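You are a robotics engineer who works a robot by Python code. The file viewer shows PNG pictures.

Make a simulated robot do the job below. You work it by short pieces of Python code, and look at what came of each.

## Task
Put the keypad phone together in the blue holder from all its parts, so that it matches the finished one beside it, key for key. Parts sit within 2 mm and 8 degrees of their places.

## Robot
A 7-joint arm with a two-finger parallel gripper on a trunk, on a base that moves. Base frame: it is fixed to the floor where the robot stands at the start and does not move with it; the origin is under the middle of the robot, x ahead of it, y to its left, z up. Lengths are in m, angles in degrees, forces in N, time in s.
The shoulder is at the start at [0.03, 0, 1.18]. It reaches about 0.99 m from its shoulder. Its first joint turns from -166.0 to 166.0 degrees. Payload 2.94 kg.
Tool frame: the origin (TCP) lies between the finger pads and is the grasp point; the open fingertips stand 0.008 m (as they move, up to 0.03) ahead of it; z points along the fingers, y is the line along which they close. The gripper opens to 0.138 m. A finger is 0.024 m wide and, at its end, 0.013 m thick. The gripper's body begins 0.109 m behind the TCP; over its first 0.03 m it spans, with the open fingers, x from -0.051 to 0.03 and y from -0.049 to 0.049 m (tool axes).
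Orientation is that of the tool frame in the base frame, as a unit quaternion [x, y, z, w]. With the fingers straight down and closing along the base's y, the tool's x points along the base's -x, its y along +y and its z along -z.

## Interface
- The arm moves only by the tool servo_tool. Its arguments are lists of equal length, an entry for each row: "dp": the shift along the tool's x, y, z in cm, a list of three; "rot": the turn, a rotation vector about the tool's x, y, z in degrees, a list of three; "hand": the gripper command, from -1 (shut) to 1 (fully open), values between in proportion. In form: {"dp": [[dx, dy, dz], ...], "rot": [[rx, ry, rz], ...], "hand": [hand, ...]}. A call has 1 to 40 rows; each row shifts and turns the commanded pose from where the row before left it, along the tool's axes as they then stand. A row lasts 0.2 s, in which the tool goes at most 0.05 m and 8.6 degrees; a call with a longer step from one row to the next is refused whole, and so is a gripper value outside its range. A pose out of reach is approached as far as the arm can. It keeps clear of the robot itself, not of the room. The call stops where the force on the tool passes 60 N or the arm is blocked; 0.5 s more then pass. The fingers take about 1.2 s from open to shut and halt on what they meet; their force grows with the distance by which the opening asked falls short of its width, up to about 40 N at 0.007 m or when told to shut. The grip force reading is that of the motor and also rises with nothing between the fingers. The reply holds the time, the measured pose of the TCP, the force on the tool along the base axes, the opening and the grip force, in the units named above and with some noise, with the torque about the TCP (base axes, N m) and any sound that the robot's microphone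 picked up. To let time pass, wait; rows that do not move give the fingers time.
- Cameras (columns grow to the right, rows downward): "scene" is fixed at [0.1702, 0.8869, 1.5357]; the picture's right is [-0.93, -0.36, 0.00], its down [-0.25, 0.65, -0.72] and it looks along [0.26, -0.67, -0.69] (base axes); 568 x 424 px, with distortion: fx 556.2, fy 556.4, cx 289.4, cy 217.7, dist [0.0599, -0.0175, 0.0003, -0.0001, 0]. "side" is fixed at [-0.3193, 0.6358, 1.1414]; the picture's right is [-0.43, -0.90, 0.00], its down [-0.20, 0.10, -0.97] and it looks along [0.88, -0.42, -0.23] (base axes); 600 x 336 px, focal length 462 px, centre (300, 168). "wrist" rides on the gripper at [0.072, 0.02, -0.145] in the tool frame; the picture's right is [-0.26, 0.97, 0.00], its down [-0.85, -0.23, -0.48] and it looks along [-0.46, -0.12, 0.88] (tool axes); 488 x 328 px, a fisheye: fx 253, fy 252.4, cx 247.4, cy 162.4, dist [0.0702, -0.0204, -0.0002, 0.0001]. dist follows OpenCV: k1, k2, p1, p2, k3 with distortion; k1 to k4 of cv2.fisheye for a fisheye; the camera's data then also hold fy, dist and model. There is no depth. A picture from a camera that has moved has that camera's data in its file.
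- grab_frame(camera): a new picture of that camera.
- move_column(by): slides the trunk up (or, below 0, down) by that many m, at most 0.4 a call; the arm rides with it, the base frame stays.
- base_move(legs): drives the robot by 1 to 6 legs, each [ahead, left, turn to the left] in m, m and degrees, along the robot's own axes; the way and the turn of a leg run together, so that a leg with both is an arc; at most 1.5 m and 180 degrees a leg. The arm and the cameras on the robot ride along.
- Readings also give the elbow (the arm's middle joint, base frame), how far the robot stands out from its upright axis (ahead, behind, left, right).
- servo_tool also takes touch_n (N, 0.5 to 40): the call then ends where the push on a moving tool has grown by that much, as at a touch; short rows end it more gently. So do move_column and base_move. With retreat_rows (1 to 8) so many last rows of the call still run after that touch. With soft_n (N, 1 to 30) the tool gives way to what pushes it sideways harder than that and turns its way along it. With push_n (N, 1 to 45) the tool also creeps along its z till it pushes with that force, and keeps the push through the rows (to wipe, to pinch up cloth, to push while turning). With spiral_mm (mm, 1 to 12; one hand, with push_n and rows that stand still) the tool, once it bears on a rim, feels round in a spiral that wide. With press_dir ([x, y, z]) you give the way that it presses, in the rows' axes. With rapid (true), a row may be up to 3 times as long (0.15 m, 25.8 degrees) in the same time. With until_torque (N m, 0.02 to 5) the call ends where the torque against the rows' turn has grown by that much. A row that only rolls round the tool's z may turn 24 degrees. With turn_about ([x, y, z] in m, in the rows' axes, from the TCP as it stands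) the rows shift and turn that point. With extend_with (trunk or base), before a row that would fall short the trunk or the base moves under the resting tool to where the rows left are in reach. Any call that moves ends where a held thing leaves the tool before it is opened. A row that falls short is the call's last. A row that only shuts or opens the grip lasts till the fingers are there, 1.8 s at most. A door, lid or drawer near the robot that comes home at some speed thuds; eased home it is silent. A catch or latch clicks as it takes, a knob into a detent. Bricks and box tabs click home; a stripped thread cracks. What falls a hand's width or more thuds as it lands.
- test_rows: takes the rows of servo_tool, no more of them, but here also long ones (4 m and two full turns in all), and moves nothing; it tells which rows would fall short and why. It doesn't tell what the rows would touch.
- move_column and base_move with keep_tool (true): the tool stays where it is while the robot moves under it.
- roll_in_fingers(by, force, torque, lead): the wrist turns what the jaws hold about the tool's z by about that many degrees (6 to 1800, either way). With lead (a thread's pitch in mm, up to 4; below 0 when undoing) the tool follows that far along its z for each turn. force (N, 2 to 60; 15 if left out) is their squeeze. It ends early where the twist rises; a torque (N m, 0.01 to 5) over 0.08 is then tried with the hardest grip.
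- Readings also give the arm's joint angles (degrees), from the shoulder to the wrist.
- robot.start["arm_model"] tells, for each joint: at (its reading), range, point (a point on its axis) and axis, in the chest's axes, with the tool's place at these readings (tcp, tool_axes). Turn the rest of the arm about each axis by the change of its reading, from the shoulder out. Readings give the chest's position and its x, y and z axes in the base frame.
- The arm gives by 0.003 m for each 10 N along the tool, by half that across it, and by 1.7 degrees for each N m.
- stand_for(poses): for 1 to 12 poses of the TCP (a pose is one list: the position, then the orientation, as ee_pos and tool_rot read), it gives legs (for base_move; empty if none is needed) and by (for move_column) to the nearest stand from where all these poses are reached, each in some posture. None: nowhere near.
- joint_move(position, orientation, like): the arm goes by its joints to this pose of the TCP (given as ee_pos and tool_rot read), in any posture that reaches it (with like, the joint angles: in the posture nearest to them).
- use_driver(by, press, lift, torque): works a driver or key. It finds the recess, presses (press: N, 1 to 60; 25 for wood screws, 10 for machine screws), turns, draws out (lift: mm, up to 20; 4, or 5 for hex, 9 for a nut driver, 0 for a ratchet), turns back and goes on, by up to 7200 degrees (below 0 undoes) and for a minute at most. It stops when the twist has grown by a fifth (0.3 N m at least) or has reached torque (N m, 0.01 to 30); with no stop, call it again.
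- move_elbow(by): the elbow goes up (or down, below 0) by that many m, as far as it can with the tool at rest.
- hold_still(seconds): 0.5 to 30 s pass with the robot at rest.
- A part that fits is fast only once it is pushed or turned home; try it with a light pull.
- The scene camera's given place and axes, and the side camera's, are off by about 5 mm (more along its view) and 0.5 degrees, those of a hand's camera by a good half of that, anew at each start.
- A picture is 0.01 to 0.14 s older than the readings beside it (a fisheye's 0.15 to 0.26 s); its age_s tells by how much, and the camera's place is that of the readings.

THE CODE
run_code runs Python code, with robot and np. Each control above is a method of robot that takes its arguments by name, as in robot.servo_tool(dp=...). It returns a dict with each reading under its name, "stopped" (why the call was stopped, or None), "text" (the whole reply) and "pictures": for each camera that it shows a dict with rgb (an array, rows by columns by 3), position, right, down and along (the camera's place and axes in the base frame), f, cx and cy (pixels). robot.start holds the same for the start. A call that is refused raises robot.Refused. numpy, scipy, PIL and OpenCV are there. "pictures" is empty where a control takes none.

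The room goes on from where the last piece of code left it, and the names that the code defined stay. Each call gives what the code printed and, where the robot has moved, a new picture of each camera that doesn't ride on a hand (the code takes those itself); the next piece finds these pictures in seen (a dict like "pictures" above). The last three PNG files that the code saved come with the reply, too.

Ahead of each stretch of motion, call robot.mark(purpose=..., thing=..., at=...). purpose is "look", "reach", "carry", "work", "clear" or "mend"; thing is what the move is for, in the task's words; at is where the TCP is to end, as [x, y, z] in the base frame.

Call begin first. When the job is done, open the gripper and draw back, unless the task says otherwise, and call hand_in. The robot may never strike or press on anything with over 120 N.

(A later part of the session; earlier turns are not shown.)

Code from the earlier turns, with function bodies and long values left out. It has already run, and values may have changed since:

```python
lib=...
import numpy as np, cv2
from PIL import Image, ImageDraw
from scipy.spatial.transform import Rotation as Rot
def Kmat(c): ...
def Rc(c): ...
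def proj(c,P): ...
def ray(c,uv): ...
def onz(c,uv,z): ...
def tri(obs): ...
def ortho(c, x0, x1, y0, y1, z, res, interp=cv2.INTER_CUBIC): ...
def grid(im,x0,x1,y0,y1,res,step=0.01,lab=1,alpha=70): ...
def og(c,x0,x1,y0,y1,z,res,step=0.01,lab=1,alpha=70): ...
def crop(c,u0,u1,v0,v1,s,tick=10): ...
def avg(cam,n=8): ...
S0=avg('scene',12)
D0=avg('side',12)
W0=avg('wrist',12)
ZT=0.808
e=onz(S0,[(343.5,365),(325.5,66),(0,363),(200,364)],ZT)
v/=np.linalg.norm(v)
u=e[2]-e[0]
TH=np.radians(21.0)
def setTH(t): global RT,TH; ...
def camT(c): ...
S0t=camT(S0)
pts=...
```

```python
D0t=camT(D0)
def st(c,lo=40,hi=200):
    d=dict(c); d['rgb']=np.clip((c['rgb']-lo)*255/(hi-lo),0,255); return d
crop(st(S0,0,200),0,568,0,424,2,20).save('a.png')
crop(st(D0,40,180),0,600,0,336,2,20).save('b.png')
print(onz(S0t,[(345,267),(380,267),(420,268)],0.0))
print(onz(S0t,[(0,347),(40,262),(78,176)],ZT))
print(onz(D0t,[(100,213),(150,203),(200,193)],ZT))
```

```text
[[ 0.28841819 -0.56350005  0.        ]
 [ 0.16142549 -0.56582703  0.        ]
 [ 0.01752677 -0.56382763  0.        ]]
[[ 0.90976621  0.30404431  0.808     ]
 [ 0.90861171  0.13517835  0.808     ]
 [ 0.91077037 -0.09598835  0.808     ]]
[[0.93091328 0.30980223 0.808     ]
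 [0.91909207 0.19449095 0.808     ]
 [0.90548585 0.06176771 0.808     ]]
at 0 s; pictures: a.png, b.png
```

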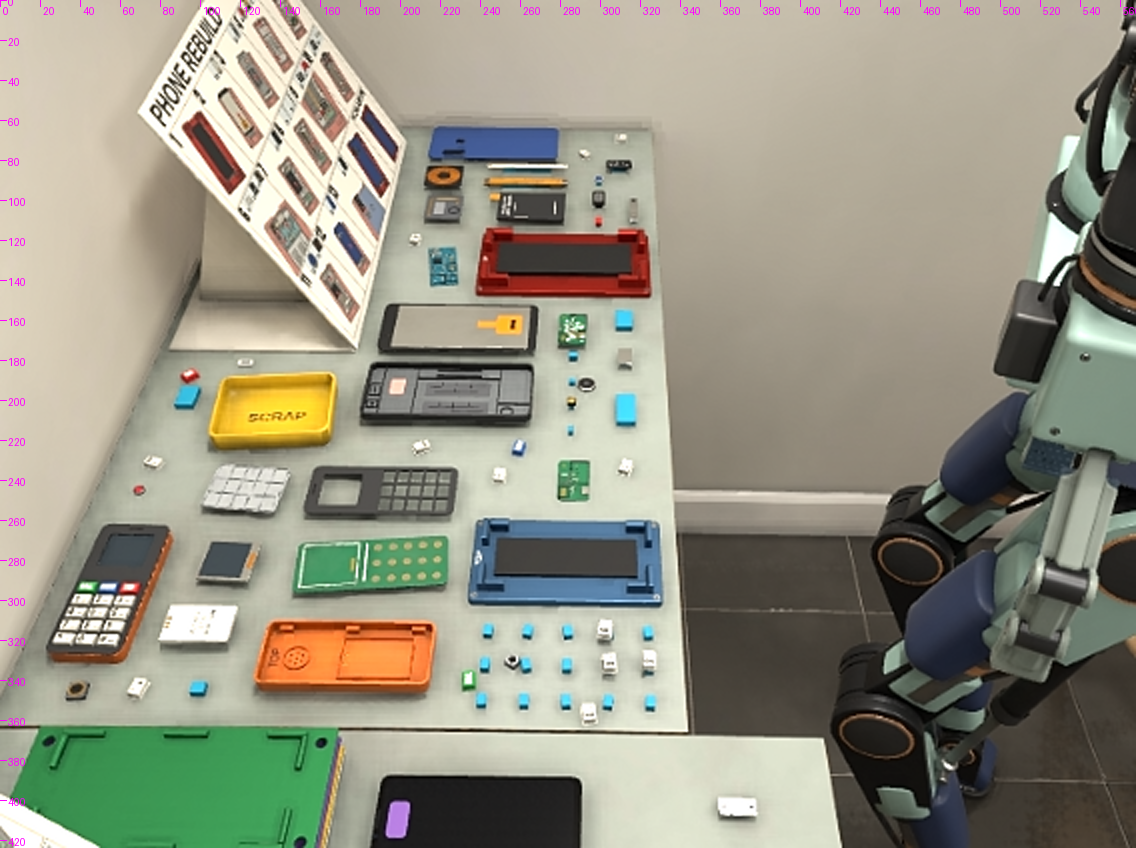

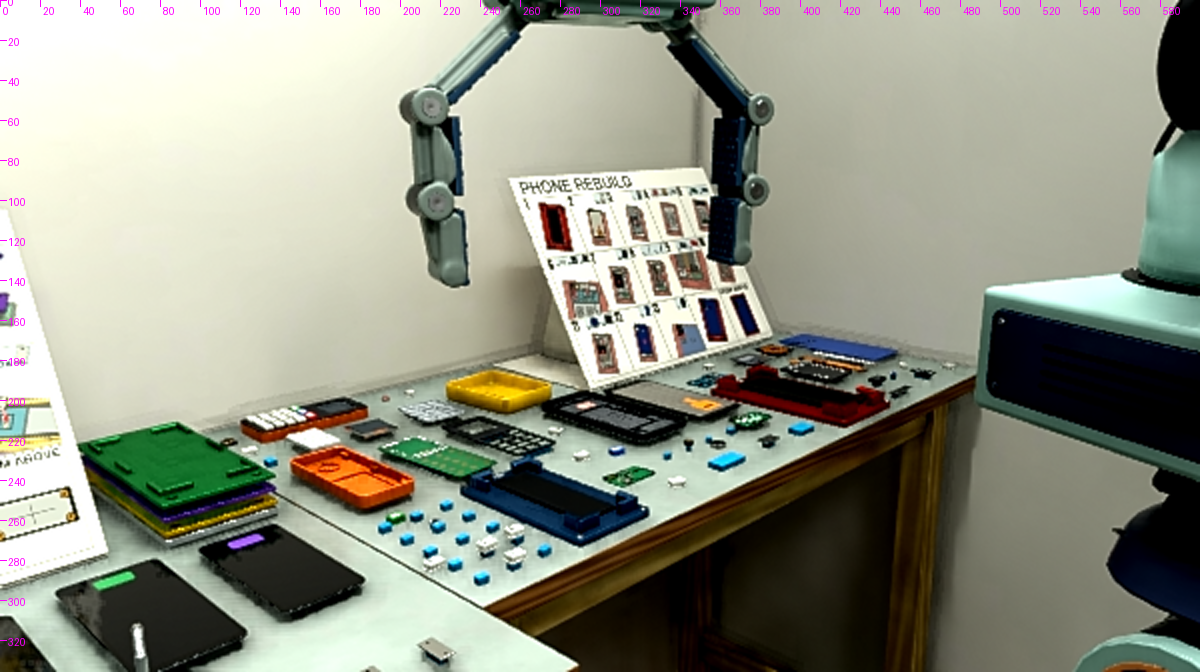

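```python
mot = r'''
R0=np.diag([-1.,1.,-1.])
def RR(yaw=0,lean=0,roll=0):
    # bench frame. lean>0: fingers point toward the tool's -x (away from the camera side)
    return Rot.from_euler('z',yaw,degrees=True).as_matrix()@Rot.from_euler('y',-lean,degrees=True).as_matrix()@Rot.from_euler('x',roll,degrees=True).as_matrix()@R0
ST={'hand':1.0}; LOG=[]
def upd(r):
    ST['p']=RT@np.array(r['ee_pos']); ST['R']=RT@Rot.from_quat(r['tool_rot']).as_matrix(); ST['r']=r; LOG.append({k:v for k,v in r.items() if k!='pictures'}); return r
def ylr(R):
    a=Rot.from_matrix(R@R0.T).as_euler('ZYX',degrees=True); return np.array([a[0],-a[1],a[2]])
def show(r=None):
    r=r or ST['r']
    print('t %.1f p'%r['t'],(ST['p']*1000).round(1),'ylr',ylr(ST['R']).round(2),'F',(RT@np.array(r['wrist_force'])).round(1),'T',(RT@np.array(r['wrist_torque'])).round(2),'w %.1f'%(r['grip_width']*1000),'gf',r['gripper_force'],'stop',r['stopped'],[ (k,r[k]) for k in r if 'sound' in k or 'heard' in k])
def mark(purpose,thing,p): robot.mark(purpose=purpose,thing=thing,at=[float(x) for x in RT.T@np.asarray(p,float)])
def hw(w): return float(np.clip(2*w/0.138-1,-1,1))
def rows_from(poses,p,R):
    dp=[];rot=[];hand=[]
    for q,Q,h in poses:
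        dp.append([float(x) for x in R.T@(q-p)*100]); rot.append([float(x) for x in Rot.from_matrix(R.T@Q).as_rotvec(degrees=True)]); hand.append(float(h)); p,R=q,Q
    return dict(dp=dp,rot=rot,hand=hand)
def path(wps,v=0.042,w=7.5,blend=0.03,acc=0.014,vend=0.004,start=None):
    # wps: (p,R or None,hand or None); rounded corners, eased ends
    p,R=start if start else (ST['p'],ST['R'])
    P=[np.array(p,float)];Rs=[R];H=[ST['hand']]
    for a in wps:
        P.append(np.array(a[0],float)); Rs.append(a[1] if len(a)>1 and a[1] is not None else Rs[-1]); H.append(a[2] if len(a)>2 and a[2] is not None else H[-1])
    n=len(P)-1
    def pos(s):
        i=min(int(s),n-1); return P[i]+(P[i+1]-P[i])*(s-i)
    ss=np.linspace(0,n,n*200+1); X=np.array([pos(s) for s in ss])
    for j in range(1,n):
        l0=np.linalg.norm(P[j]-P[j-1]); l1=np.linalg.norm(P[j+1]-P[j]); b=min(blend,l0*.45,l1*.45)
        if b<1e-4: continue
        a0=b/l0;a1=b/l1; idx=np.where((ss>=j-a0)&(ss<=j+a1))[0]; A=pos(j-a0);B=pos(j+a1)
        t=np.where(ss[idx]<j,.5*(ss[idx]-(j-a0))/a0,.5+.5*(ss[idx]-j)/a1)[:,None]
        X[idx]=(1-t)**2*A+2*t*(1-t)*P[j]+t*t*B
    rv=[Rot.from_matrix(Rs[i].T@Rs[i+1]).as_rotvec() for i in range(n)]
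    seg=np.minimum(((ss[:-1]+ss[1:])/2).astype(int),n-1)
    dl=np.linalg.norm(np.diff(X,axis=0),axis=1); da=np.array([np.degrees(np.linalg.norm(rv[i]))/200 for i in seg])
    de=np.maximum(np.maximum(dl,da*v/w),1e-7); L=np.r_[0,np.cumsum(de)]; Lm=(L[:-1]+L[1:])/2
    sp=np.minimum(v,np.minimum(np.sqrt(vend**2+2*acc*Lm),np.sqrt(vend**2+2*acc*.7*(L[-1]-Lm))))
    T=np.r_[0,np.cumsum(de/sp)]; N=max(1,int(np.ceil(T[-1])))
    out=[]
    for k in range(1,N+1):
        s=np.interp(T[-1]*k/N,T,ss); i=min(int(s),n-1); f=s-i
        q=np.array([np.interp(s,ss,X[:,d]) for d in range(3)])
        out.append((q,Rs[i]@Rot.from_rotvec(rv[i]*f).as_matrix(),H[i]+(H[i+1]-H[i])*min(1,f*1.3)))
    return out
def run(poses,still=0,quiet=False,start=None,**kw):
    poses=list(poses)+[poses[-1]]*still
    p,R=start if start else (ST['p'],ST['R'])
    while poses:
        ch=poses[:40]; poses=poses[40:]
        r=upd(robot.servo_tool(**rows_from(ch,p,R),**kw)); ST['hand']=ch[-1][2]; p,R=ch[-1][0],ch[-1][1]; ST['cp'],ST['cR']=p,R
        if r['stopped']: break
    if not quiet: show()
    return r
def test(poses):
    return robot.test_rows(**rows_from(poses[:40],ST['p'],ST['R']))['text']
VIEWS={}
def look(name,n=6):
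    c=camT(avg('wrist',n)); c['tp']=ST['p'].copy(); c['tR']=ST['R'].copy(); c['w']=ST['r']['grip_width']; VIEWS[name]=c; return c
def save(c,fn,s=2.5):
    im=np.clip(cv2.resize(np.asarray(c['rgb'],np.float32),None,fx=s,fy=s,interpolation=cv2.INTER_CUBIC),0,255).astype(np.uint8); Image.fromarray(im).save(fn)
'''
open('mot.py','w').write(mot); exec(mot)
upd(robot.start); show(); look('start')
tgt=RT.T@np.array([0.10,0.05,0]); print(tgt)
mark('reach','back shell',ST['p']+np.array([0.10,0.05,0]))
r=upd(robot.base_move(legs=[[float(tgt[0]),float(tgt[1]),0]])); print(r['text']); show()
c=look('b1'); save(c,'a.png')
```

```text
t 0.0 p [ 233.3  389.1 1074.6] ylr [-20.4  -0.    0. ] F [-0.2  0.3 -0.4] T [-0.02  0.02  0.  ] w 137.9 gf 0.0 stop None []
[0.0762967  0.08172401 0.        ]
t: 1.6
ee_pos: [0.1591, 0.5272, 1.0743]
tool_rot: [0.0, 1.0, 0.0, 0.0]
wrist_force: [0.4, -0.4, -0.1]
wrist_torque: [0.0, 0.0, -0.02]
grip_width: 0.1379
gripper_force: 0.0
joint angles: [-88.2, 17.3, -5.8, 106.9, 2.1, 55.9, 81.4]
elbow: [0.1126, 0.2213, 1.51]
trunk travel left (down, up): [-0.4, 0.054]
robot x, y, heading: [0.0759, 0.0816, -0.0]
stands out: [0.283, 0.283, 0.538, 0.283]
chest position: [0.0768, 0.0804, 1.1802]
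chest axes: [[1.0, -0.001, -0.0002], [0.001, 1.0, 0.0001], [0.0002, -0.0001, 1.0]]
t 1.6 p [ 332.9  438.7 1074.3] ylr [-20.4  -0.    0. ] F [ 0.2 -0.5 -0.1] T [ 0.    0.   -0.02] w 137.9 gf 0.0 stop None []
at 2 s; pictures: scene, side, a.png
```

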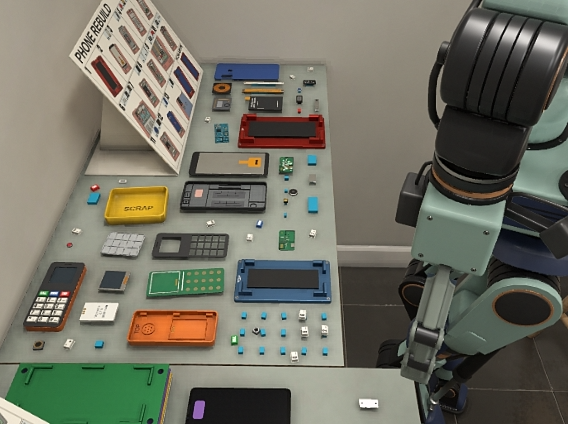

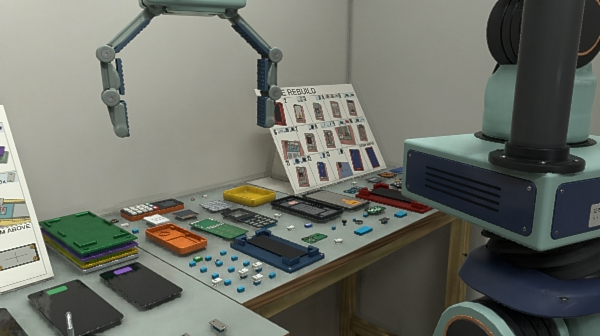

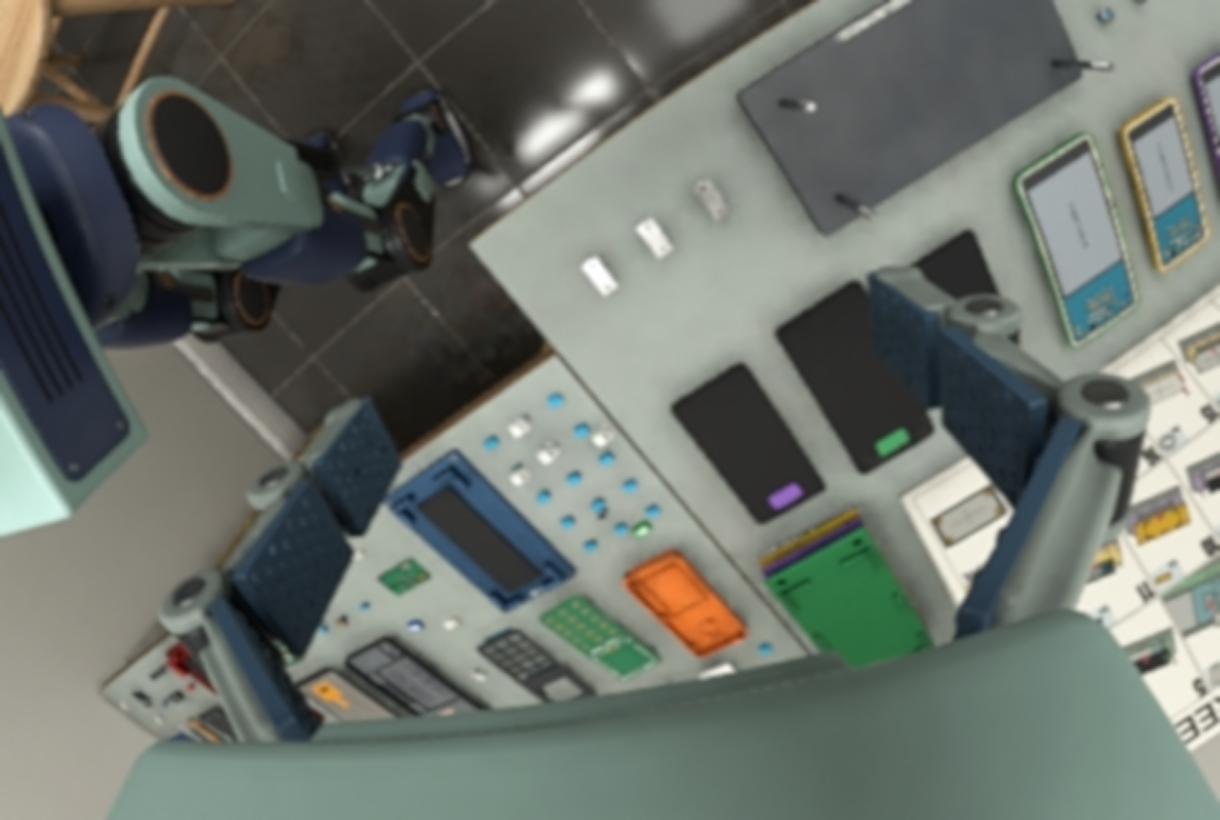

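```python
mark('reach','back shell',[0.66,0.267,0.84])
ps=path([([0.57,0.27,0.895],RR(0),hw(0.085))])
print(len(ps),test(ps))
r=run(ps); print(r['text'])
c=look('v1'); save(c,'a.png')
og(c,0.39,0.75,0.02,0.36,ZT+0.005,0.0003,0.02).save('b.png')
```

```text
12 every row is in reach
t 4.4 p [571.2 270.  892.9] ylr [-0.01 -0.02 -0.11] F [0.2 0.  0.1] T [0.01 0.02 0.03] w 85.8 gf 0.1 stop None []
t: 4.4
ee_pos: [0.4412, 0.4522, 0.8929]
tool_rot: [-0.177, 0.984, -0.001, 0.0]
wrist_force: [0.2, 0.1, 0.1]
wrist_torque: [0.0, 0.02, 0.03]
grip_width: 0.0858
gripper_force: 0.1
joint angles: [-50.3, 41.5, -3.0, 102.1, 3.3, 36.6, 25.1]
elbow: [0.2764, 0.2847, 1.4274]
joints allow a turn about the tool's z of: [190.0, -250.0]
trunk travel left (down, up): [-0.4, 0.054]
robot x, y, heading: [0.0762, 0.082, -0.0]
stands out: [0.418, 0.283, 0.435, 0.283]
chest position: [0.0769, 0.0809, 1.1802]
chest axes: [[1.0, -0.001, 0.0], [0.001, 1.0, -0.0001], [0.0, 0.0001, 1.0]]
at 4 s; pictures: scene, side, a.png, b.png
```

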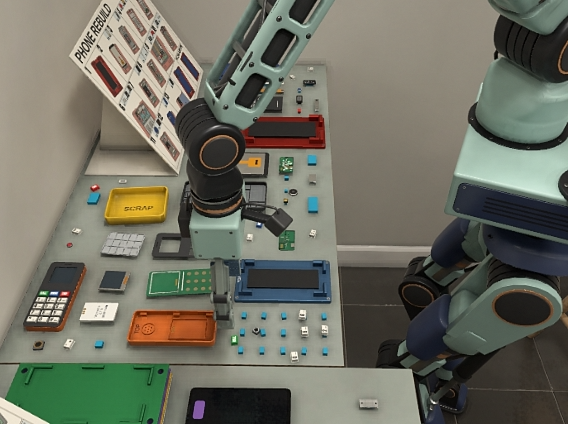

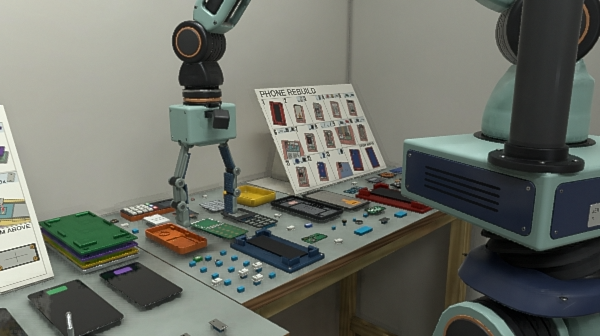

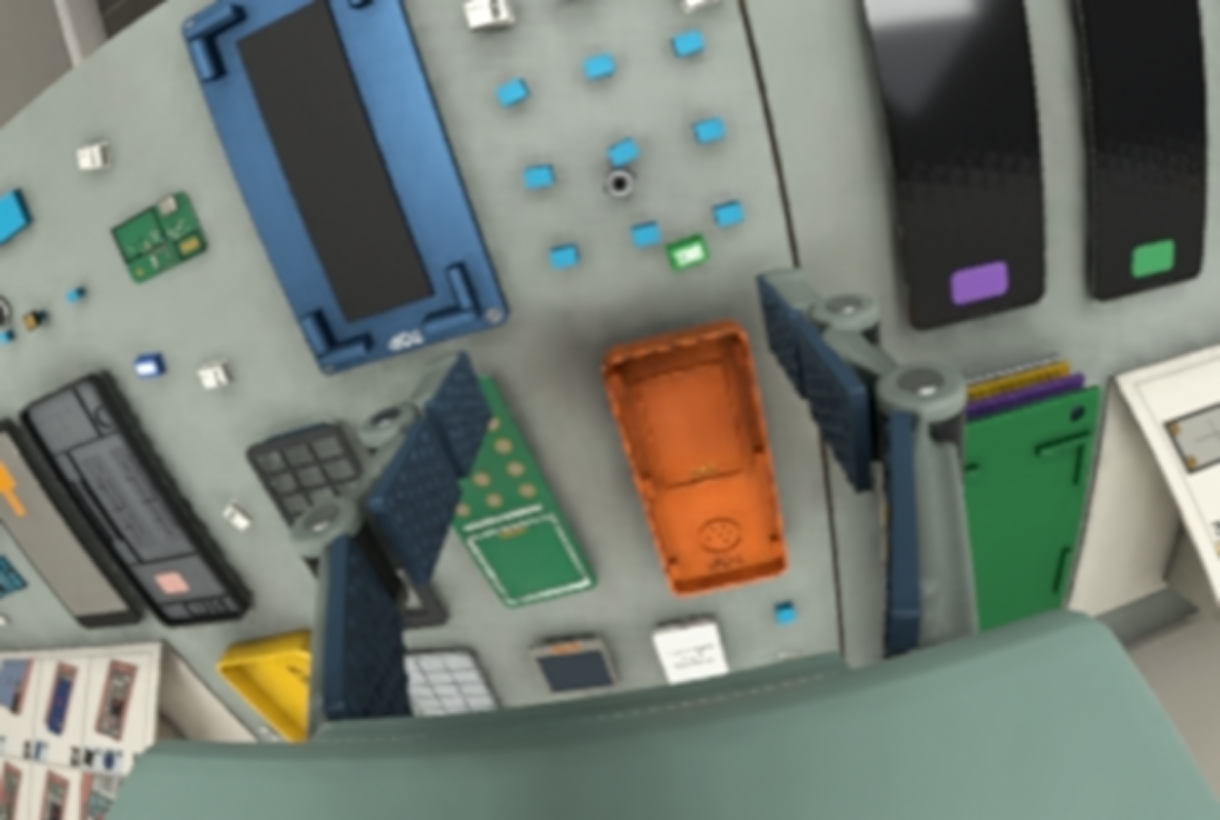

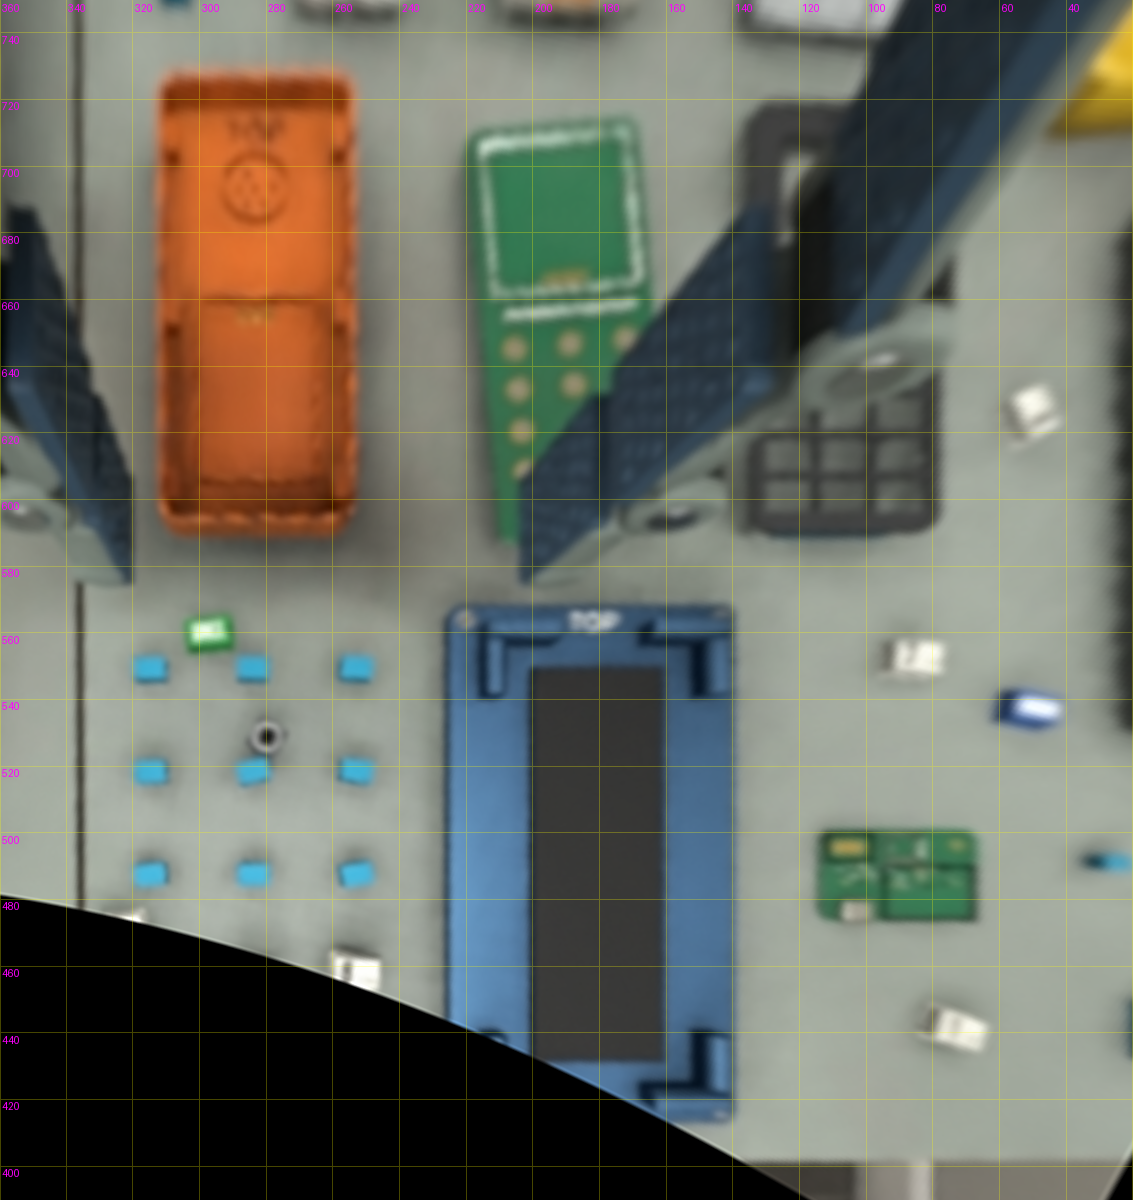

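```python
import time
t0=time.time(); c=look('v1',40); print(time.time()-t0)
f1=robot.grab_frame(camera='wrist')['pictures']['wrist']
print('noise',(f1['rgb']-c['rgb']).std((0,1)))
from scipy.signal import fftconvolve
def decon(c,sig=1.0,k=0.004):
    im=np.asarray(c['rgb'],np.float64); pad=16
    im=np.pad(im,((pad,pad),(pad,pad),(0,0)),mode='reflect')
    fy=np.fft.fftfreq(im.shape[0])[:,None]; fx=np.fft.fftfreq(im.shape[1])[None,:]
    H=np.exp(-2*np.pi**2*sig**2*(fx**2+fy**2)); G=H/(H*H+k)*(1+k)
    o=np.real(np.fft.ifft2(np.fft.fft2(im,axes=(0,1))*G[...,None],axes=(0,1)))[pad:-pad,pad:-pad]
    d=dict(c); d['rgb']=o.astype(np.float32); return d
ims=[crop(c,130,330,0,160,3)]+[crop(decon(c,s,0.002),130,330,0,160,3) for s in (0.8,1.0,1.25)]
I=Image.new('RGB',(1200,960))
for i,m in enumerate(ims): I.paste(m,(600*(i%2),480*(i//2)))
I.save('a.png')
g=c['rgb'].mean(2); g=(g-g.mean())*np.hanning(328)[:,None]*np.hanning(488)[None,:]
F=np.abs(np.fft.fft2(g)); fr=np.hypot(np.fft.fftfreq(328)[:,None],np.fft.fftfreq(488)[None,:])
for a in np.arange(0.02,0.55,0.03): print('%.2f'%a, np.round(np.log(np.sqrt((F[(fr>a-.01)&(fr<a+.01)]**2).mean())*a**1.3),2))
```

```text
14.705886363983154
noise [1.9800695 1.9015388 1.8970721]
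0.02 6.0
0.05 5.64
0.08 5.75
0.11 5.67
0.14 5.59
0.17 5.53
0.20 5.26
0.23 5.14
0.26 4.84
0.29 4.51
0.32 4.08
0.35 3.75
0.38 3.4
0.41 3.05
0.44 2.76
0.47 2.53
0.50 2.38
0.53 2.1
at 4 s; pictures: a.png
```

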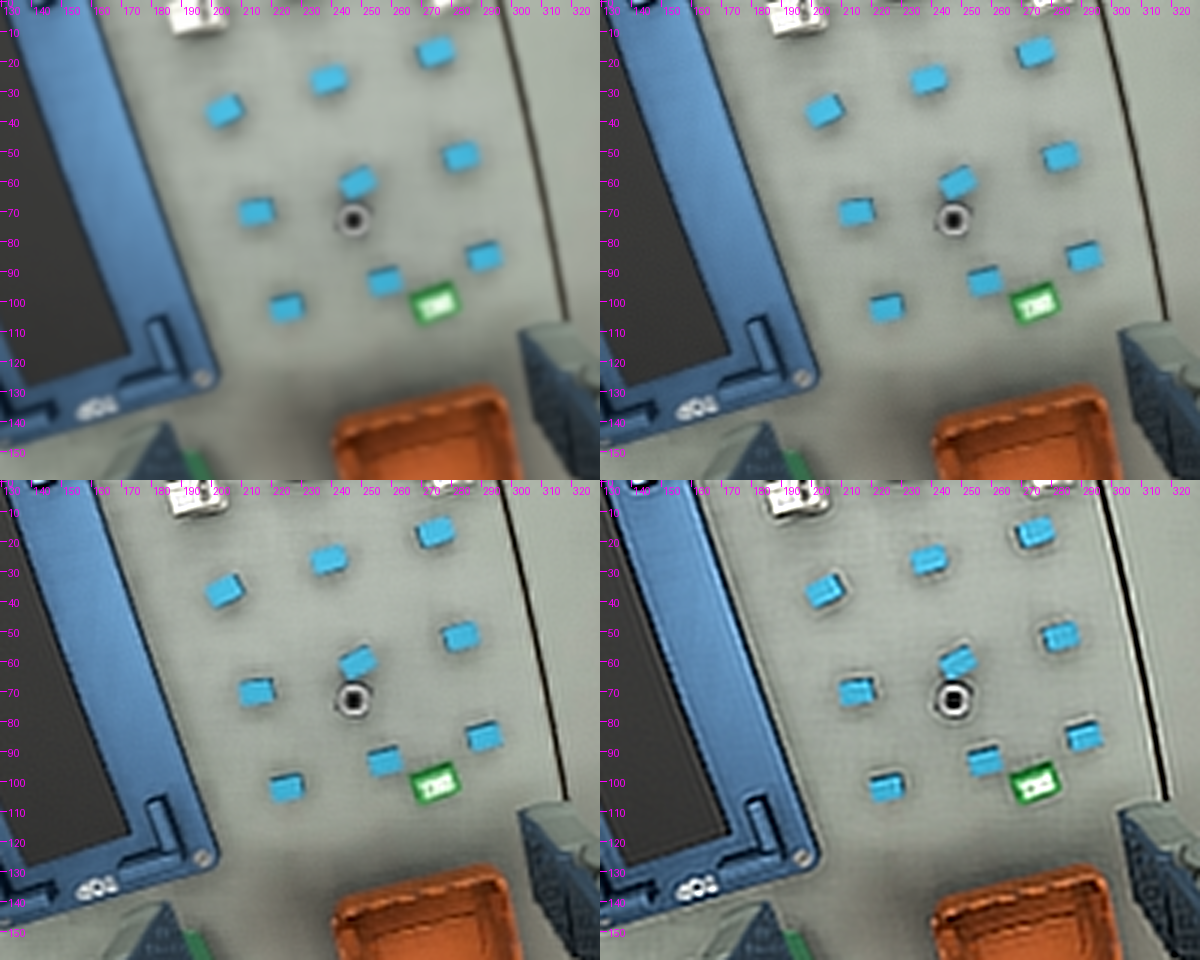

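```python
ps=path([([0.658,0.283,0.880],RR(0),hw(0.080))])
r=run(ps)
c=look('v2',24); d=decon(c,0.95,0.003); save(d,'a.png')
og(d,0.54,0.91,0.12,0.36,ZT+0.015,0.00028,0.02).save('b.png')
```

```text
t 5.8 p [657.9 280.9 881.3] ylr [-0.01 -0.    0.  ] F [-0.  -0.1  0.1] T [-0.01  0.    0.  ] w 80.9 gf 0.1 stop None []
at 6 s; pictures: scene, side, a.png, b.png
```

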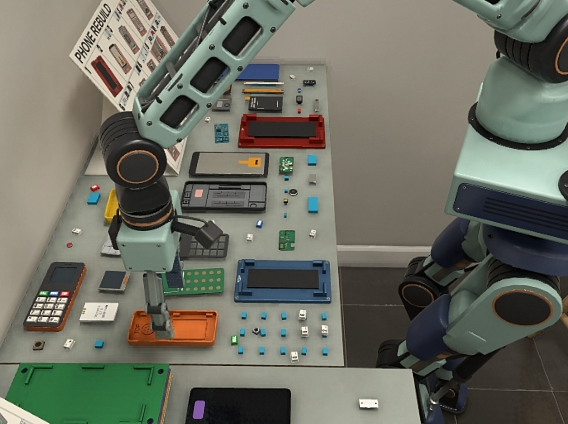

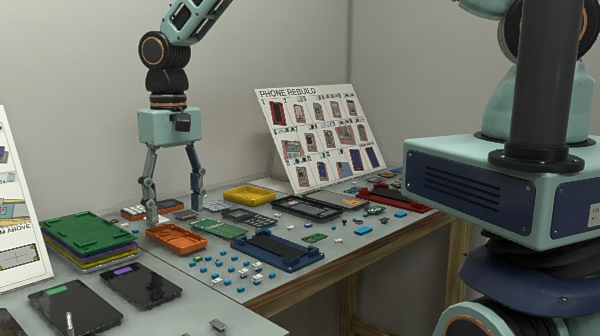

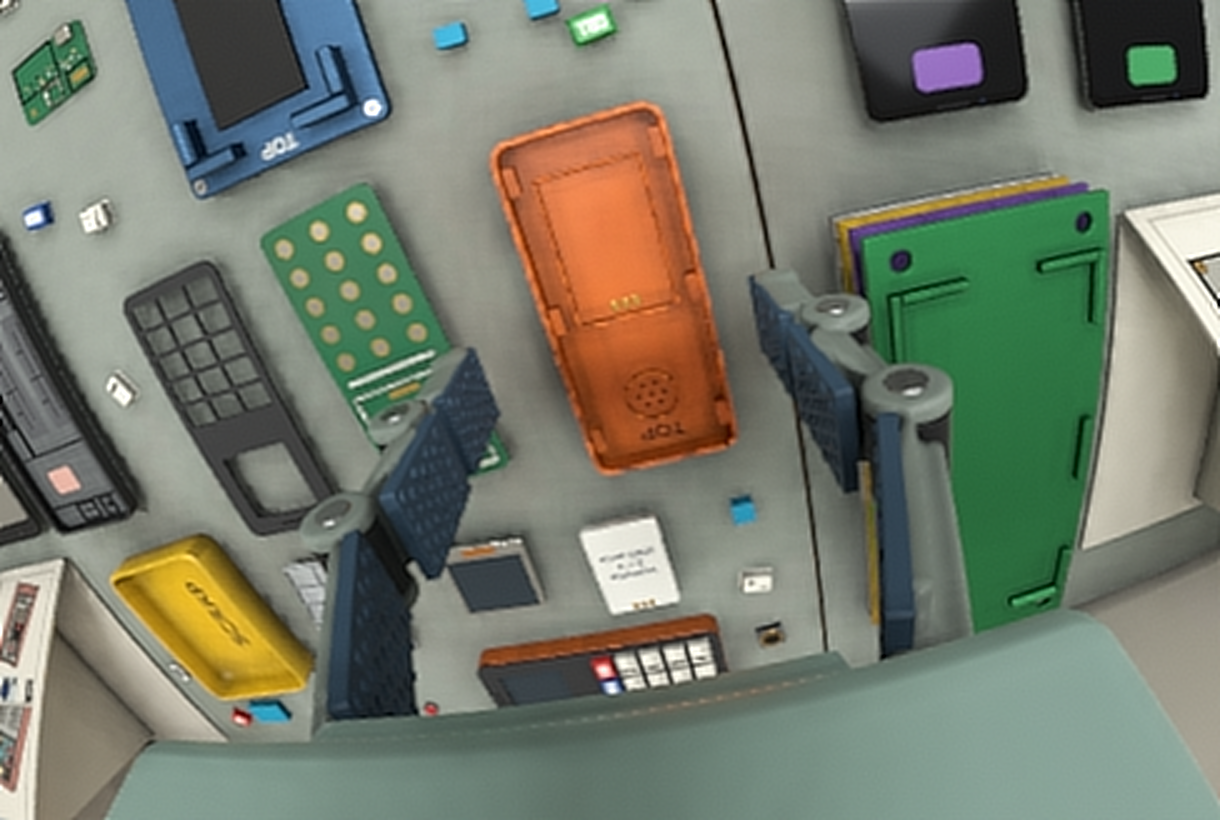

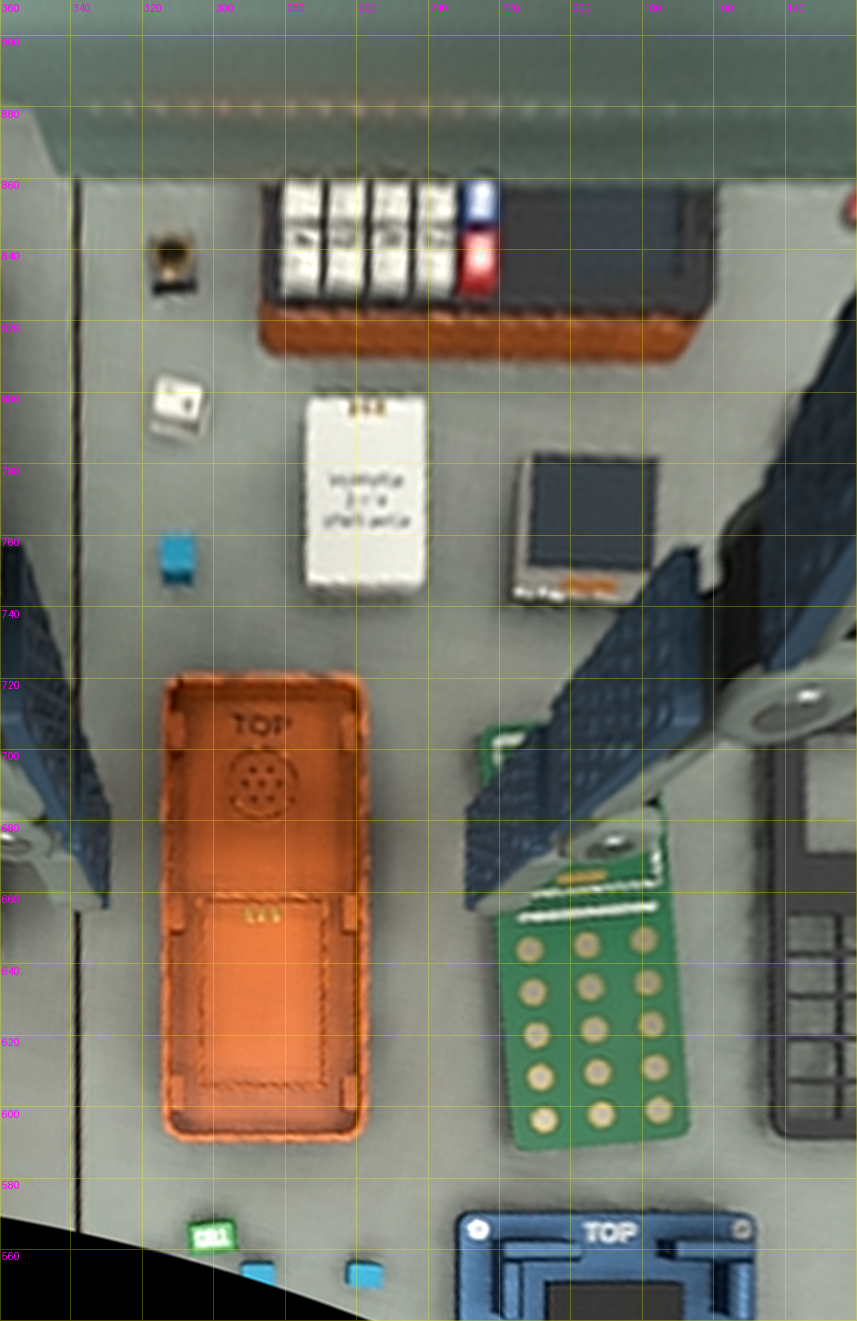

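```python
c=VIEWS['start']; Rt=RT@np.diag([-1.,1,-1])
MR=Rc(c)@Rt      # rows: camera axes in tool frame
MP=np.array([0.072,0.02,-0.145])
print(MR.round(4), Rt.T@(c['position']-c['tp']))
a=-MP/np.linalg.norm(MP); 
def tool_of(c):
    R=Rc(c).T@MR; return c['position']-R@MP, R
for k,c in VIEWS.items():
    p,R=tool_of(c); print(k,(p*1000).round(1),(c['tp']*1000).round(1),ylr(R).round(2),ylr(c['tR']).round(2))
print([ (RT@robot.grab_frame(camera='wrist')['pictures']['wrist']['position']*1000).round(1) for _ in range(3)])
d1=decon(VIEWS['v1'],0.95,0.003); d2=decon(VIEWS['v2'],0.95,0.003); d0=decon(VIEWS['b1'],0.95,0.006)
I=Image.new('RGB',(1440,960))
for i,(d,bx) in enumerate([(d0,(115,175,150,210)),(d1,(150,210,130,190)),(d2,(150,210,130,190)),(d0,(340,400,95,155)),(d1,(295,355,95,155)),(d2,(295,355,95,155))]):
    I.paste(crop(d,*bx,8),(480*(i%3),480*(i//3)))
I.save('a.png')
```

```text
[[-0.2619  0.9651 -0.001 ]
 [-0.8489 -0.2309 -0.4754]
 [-0.459  -0.1237  0.8798]] [ 0.0717  0.019  -0.1448]
start [ 233.2  388.  1074.4] [ 233.3  389.1 1074.6] [-20.4  -0.    0. ] [-20.4  -0.    0. ]
b1 [ 331.4  437.1 1072.9] [ 332.9  438.7 1074.3] [-2.045e+01  2.000e-02 -1.000e-01] [-20.4  -0.    0. ]
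v1 [569.1 268.5 894.6] [571.2 270.  892.9] [-0.08  0.02 -0.23] [-0.01 -0.02 -0.11]
v2 [656.9 283.  884.6] [657.9 280.9 881.3] [-0.18  0.03 -0.03] [-0.01 -0.    0.  ]
[array([ 584.9,  303.3, 1029.6]), array([ 584.9,  303.3, 1029.6]), array([ 584.9,  303.3, 1029.6])]
at 6 s; pictures: a.png
```

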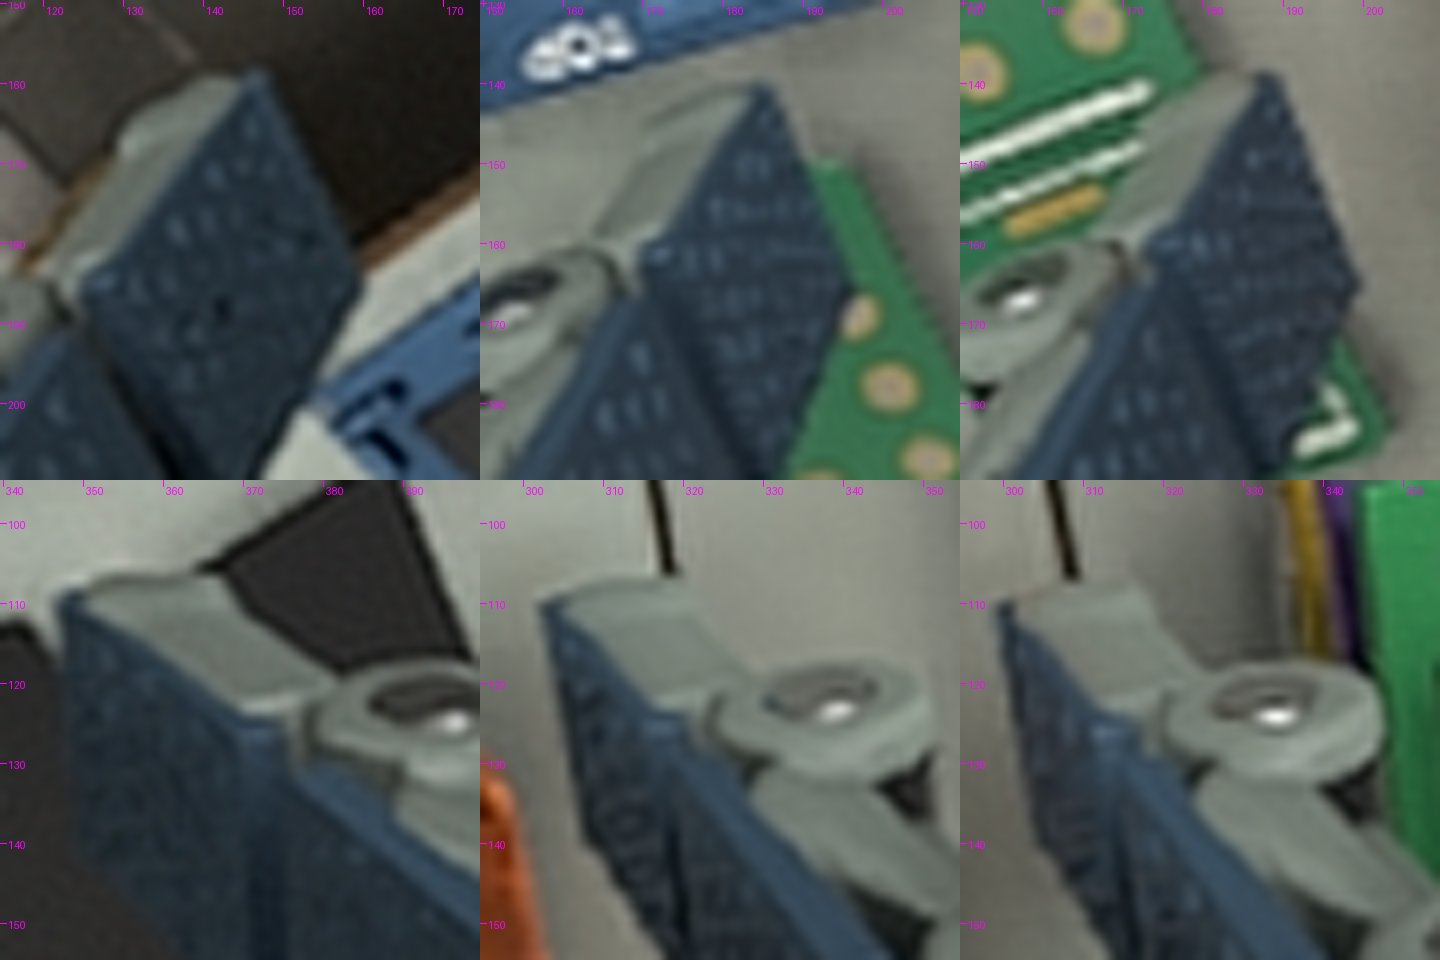

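```python
for i in range(4):
    r=upd(robot.hold_still(seconds=0.5)); c=camT(robot.grab_frame(camera='wrist')['pictures']['wrist']); p,R=tool_of(c)
    print(r['t'],(ST['p']*1000).round(1),(p*1000).round(1),ylr(R).round(2),r['joint angles'],r['chest position'],r['robot x, y, heading'])
c=look('v2b',12)
a=VIEWS['v2']['rgb'].mean(2)[20:200,20:190]; b=c['rgb'].mean(2)[20:200,20:190]
print(cv2.phaseCorrelate(a.astype(np.float64)[:110],b.astype(np.float64)[:110]))
```

```text
6.3 [657.7 281.  881.3] [656.7 283.1 884.6] [-0.18  0.09 -0.03] [-46.9, 52.5, -2.8, 81.5, 3.0, 46.0, 22.8] [0.0769, 0.0808, 1.1802] [0.0762, 0.082, -0.0]
6.8 [657.7 281.  881.3] [656.7 283.2 884.7] [-0.18  0.1  -0.03] [-46.9, 52.5, -2.8, 81.5, 3.0, 46.0, 22.8] [0.0769, 0.0808, 1.1802] [0.0762, 0.082, -0.0]
7.3 [657.7 281.  881.3] [656.7 283.2 884.6] [-0.18  0.1  -0.03] [-46.9, 52.5, -2.8, 81.5, 3.0, 46.0, 22.8] [0.0769, 0.0808, 1.1802] [0.0762, 0.082, -0.0]
7.8 [657.7 281.  881.3] [656.7 283.2 884.7] [-0.18  0.1  -0.03] [-46.9, 52.5, -2.8, 81.5, 3.0, 46.0, 22.8] [0.0769, 0.0808, 1.1802] [0.0762, 0.082, -0.0]
((0.029830237781993674, 0.20040129391171035), 0.9978517774929644)
at 8 s; pictures: scene, side
```

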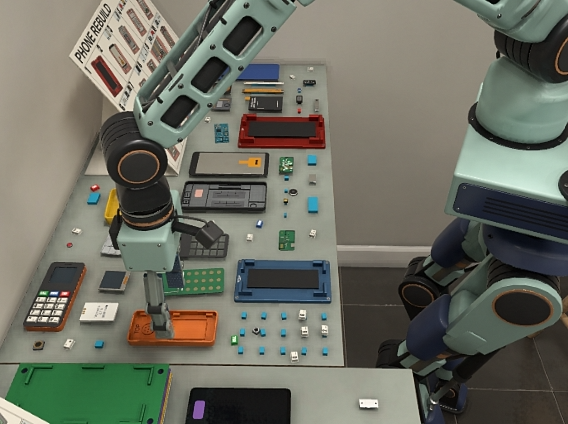

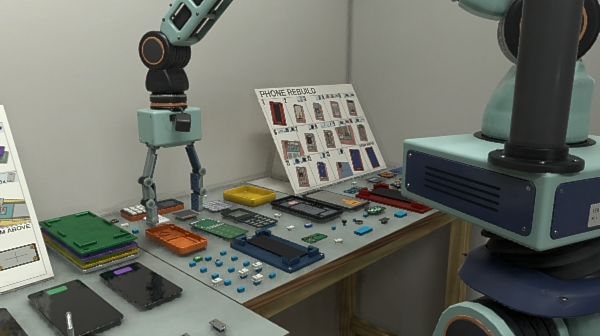

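```python
AM=robot.start['arm_model']
def fk(q,chest,axes):
    T=np.eye(4)
    for i in range(7):
        a=np.array(AM['axis'][i],float); a/=np.linalg.norm(a); p=np.array(AM['point'][i]); R=Rot.from_rotvec(a*np.radians(q[i]-AM['at'][i])).as_matrix()
        M=np.eye(4); M[:3,:3]=R; M[:3,3]=p-R@p; T=T@M
    A=np.array(axes).T
    return RT@(np.array(chest)+A@(T[:3,:3]@np.array(AM['tcp'])+T[:3,3])), RT@A@T[:3,:3]@np.array(AM['tool_axes']).T
for r in LOG[:5]:
    p,R=fk(r['joint angles'],r['chest position'],r['chest axes']); print((p*1000).round(1),(RT@np.array(r['ee_pos'])*1000).round(1),ylr(R).round(2))
def blob(c,uv,score,r=5,it=3,frac=0.5):
    uv=np.array(uv,float); im=score(np.asarray(c['rgb'],np.float32))
    for _ in range(it):
        u0,v0=int(round(uv[0])),int(round(uv[1]))
        if u0-r<0 or v0-r<0 or u0+r>=im.shape[1] or v0+r>=im.shape[0]: return None
        s=im[v0-r:v0+r+1,u0-r:u0+r+1]; lo=np.percentile(s,25); hi=s.max(); w=np.clip((s-lo)/(hi-lo+1e-6)-frac*.6,0,frac)
        yy,xx=np.mgrid[v0-r:v0+r+1,u0-r:u0+r+1]; w=w*(np.hypot(xx-uv[0],yy-uv[1])<=r+.5)
        uv=np.array([(w*xx).sum(),(w*yy).sum()])/w.sum()
    return uv
cyan=lambda im: im[...,2]-0.55*im[...,0]
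gold=lambda im: im[...,0]
CAM={'S':S0t,'D':D0t,'start':VIEWS['start'],'b1':VIEWS['b1'],'v1':VIEWS['v1'],'v2':VIEWS['v2b']}
OBS=[]; P0={}
ped={}
for i,uu in enumerate([0.5495,0.5185,0.4875,0.456,0.425]):
    for j,vv in enumerate([0.315,0.284,0.253]):
        if (i,j) in [(3,1),(3,2),(4,1)]: continue
        ped['ped%d%d'%(i,j)]=np.array([uu,vv,0.815])
ped['pedS']=np.array([0.762,0.308,0.815]); ped['pedL']=np.array([0.439,-0.004,0.815]); ped['pedW']=np.array([0.859,-0.018,0.815])
off={'S':np.array([0,-0.006,0]),'D':np.array([0,-0.003,0.002])}
vis={}
for k,c in CAM.items():
    I=crop(c,0,c['rgb'].shape[1],0,c['rgb'].shape[0],3,0); dr=ImageDraw.Draw(I)
    for n,P in ped.items():
        uv=proj(c,P+off.get(k,0))[0]; big=n in('pedL','pedW')
        b=blob(c,uv,cyan,r=(12 if big else (9 if k in('v1','v2') else 5)))
        if b is None: continue
        px=c['rgb'][int(round(b[1])),int(round(b[0]))]
        if px[2]-px[0]<55 or px[2]<130: continue
        OBS.append((k,n,b)); P0[n]=P; dr.ellipse([(b[0]+.5)*3-2,(b[1]+.5)*3-2,(b[0]+.5)*3+2,(b[1]+.5)*3+2],fill=(255,0,0))
    if k in('S','v1','v2'):
        for i in range(5):
            for j in range(3):
                n='dot%d%d'%(i,j); P=np.array([0.644-0.012*i+0.0014*j,0.2113-0.001*i-0.016*j,0.823]); 
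                uv=proj(c,P+{'S':np.array([0,-0.008,-0.004]),'v1':np.array([0,-0.004,-0.006]),'v2':0}[k])[0]
                if k=='v1' and (i,j) not in [(0,0),(0,1),(1,0),(1,1),(2,0)]: continue
                b=blob(c,uv,gold,r=3 if k=='S' else 5)
                OBS.append((k,n,b)); P0[n]=P; dr.ellipse([(b[0]+.5)*3-2,(b[1]+.5)*3-2,(b[0]+.5)*3+2,(b[1]+.5)*3+2],fill=(255,0,0))
    vis[k]=I
I=Image.new('RGB',(1500,1300))
I.paste(vis['S'].crop((240,540,1020,1100)),(0,0)); I.paste(vis['D'].crop((380,640,1120,900)),(780,0)); I.paste(vis['b1'].crop((400,430,1000,830)),(790,260)); I.paste(vis['v1'].crop((400,0,1000,760)),(0,560)); I.paste(vis['v2'].crop((240,0,960,640)),(700,660)); I.save('a.png')
```

```text
[ 233.7  388.1 1073.4] [ 233.3  389.1 1074.6] [-2.041e+01  1.000e-02 -0.000e+00]
[ 332.6  436.9 1073.9] [ 332.9  438.7 1074.3] [-20.37  -0.03   0.  ]
[570.8 269.  894. ] [571.2 270.  892.9] [-0.16 -0.1  -0.08]
[657.2 280.5 881.5] [657.9 280.9 881.3] [-0.08 -0.13 -0.03]
[657.8 280.8 882. ] [657.7 281.  881.3] [-0.14  0.09 -0.03]
at 8 s; pictures: a.png
```

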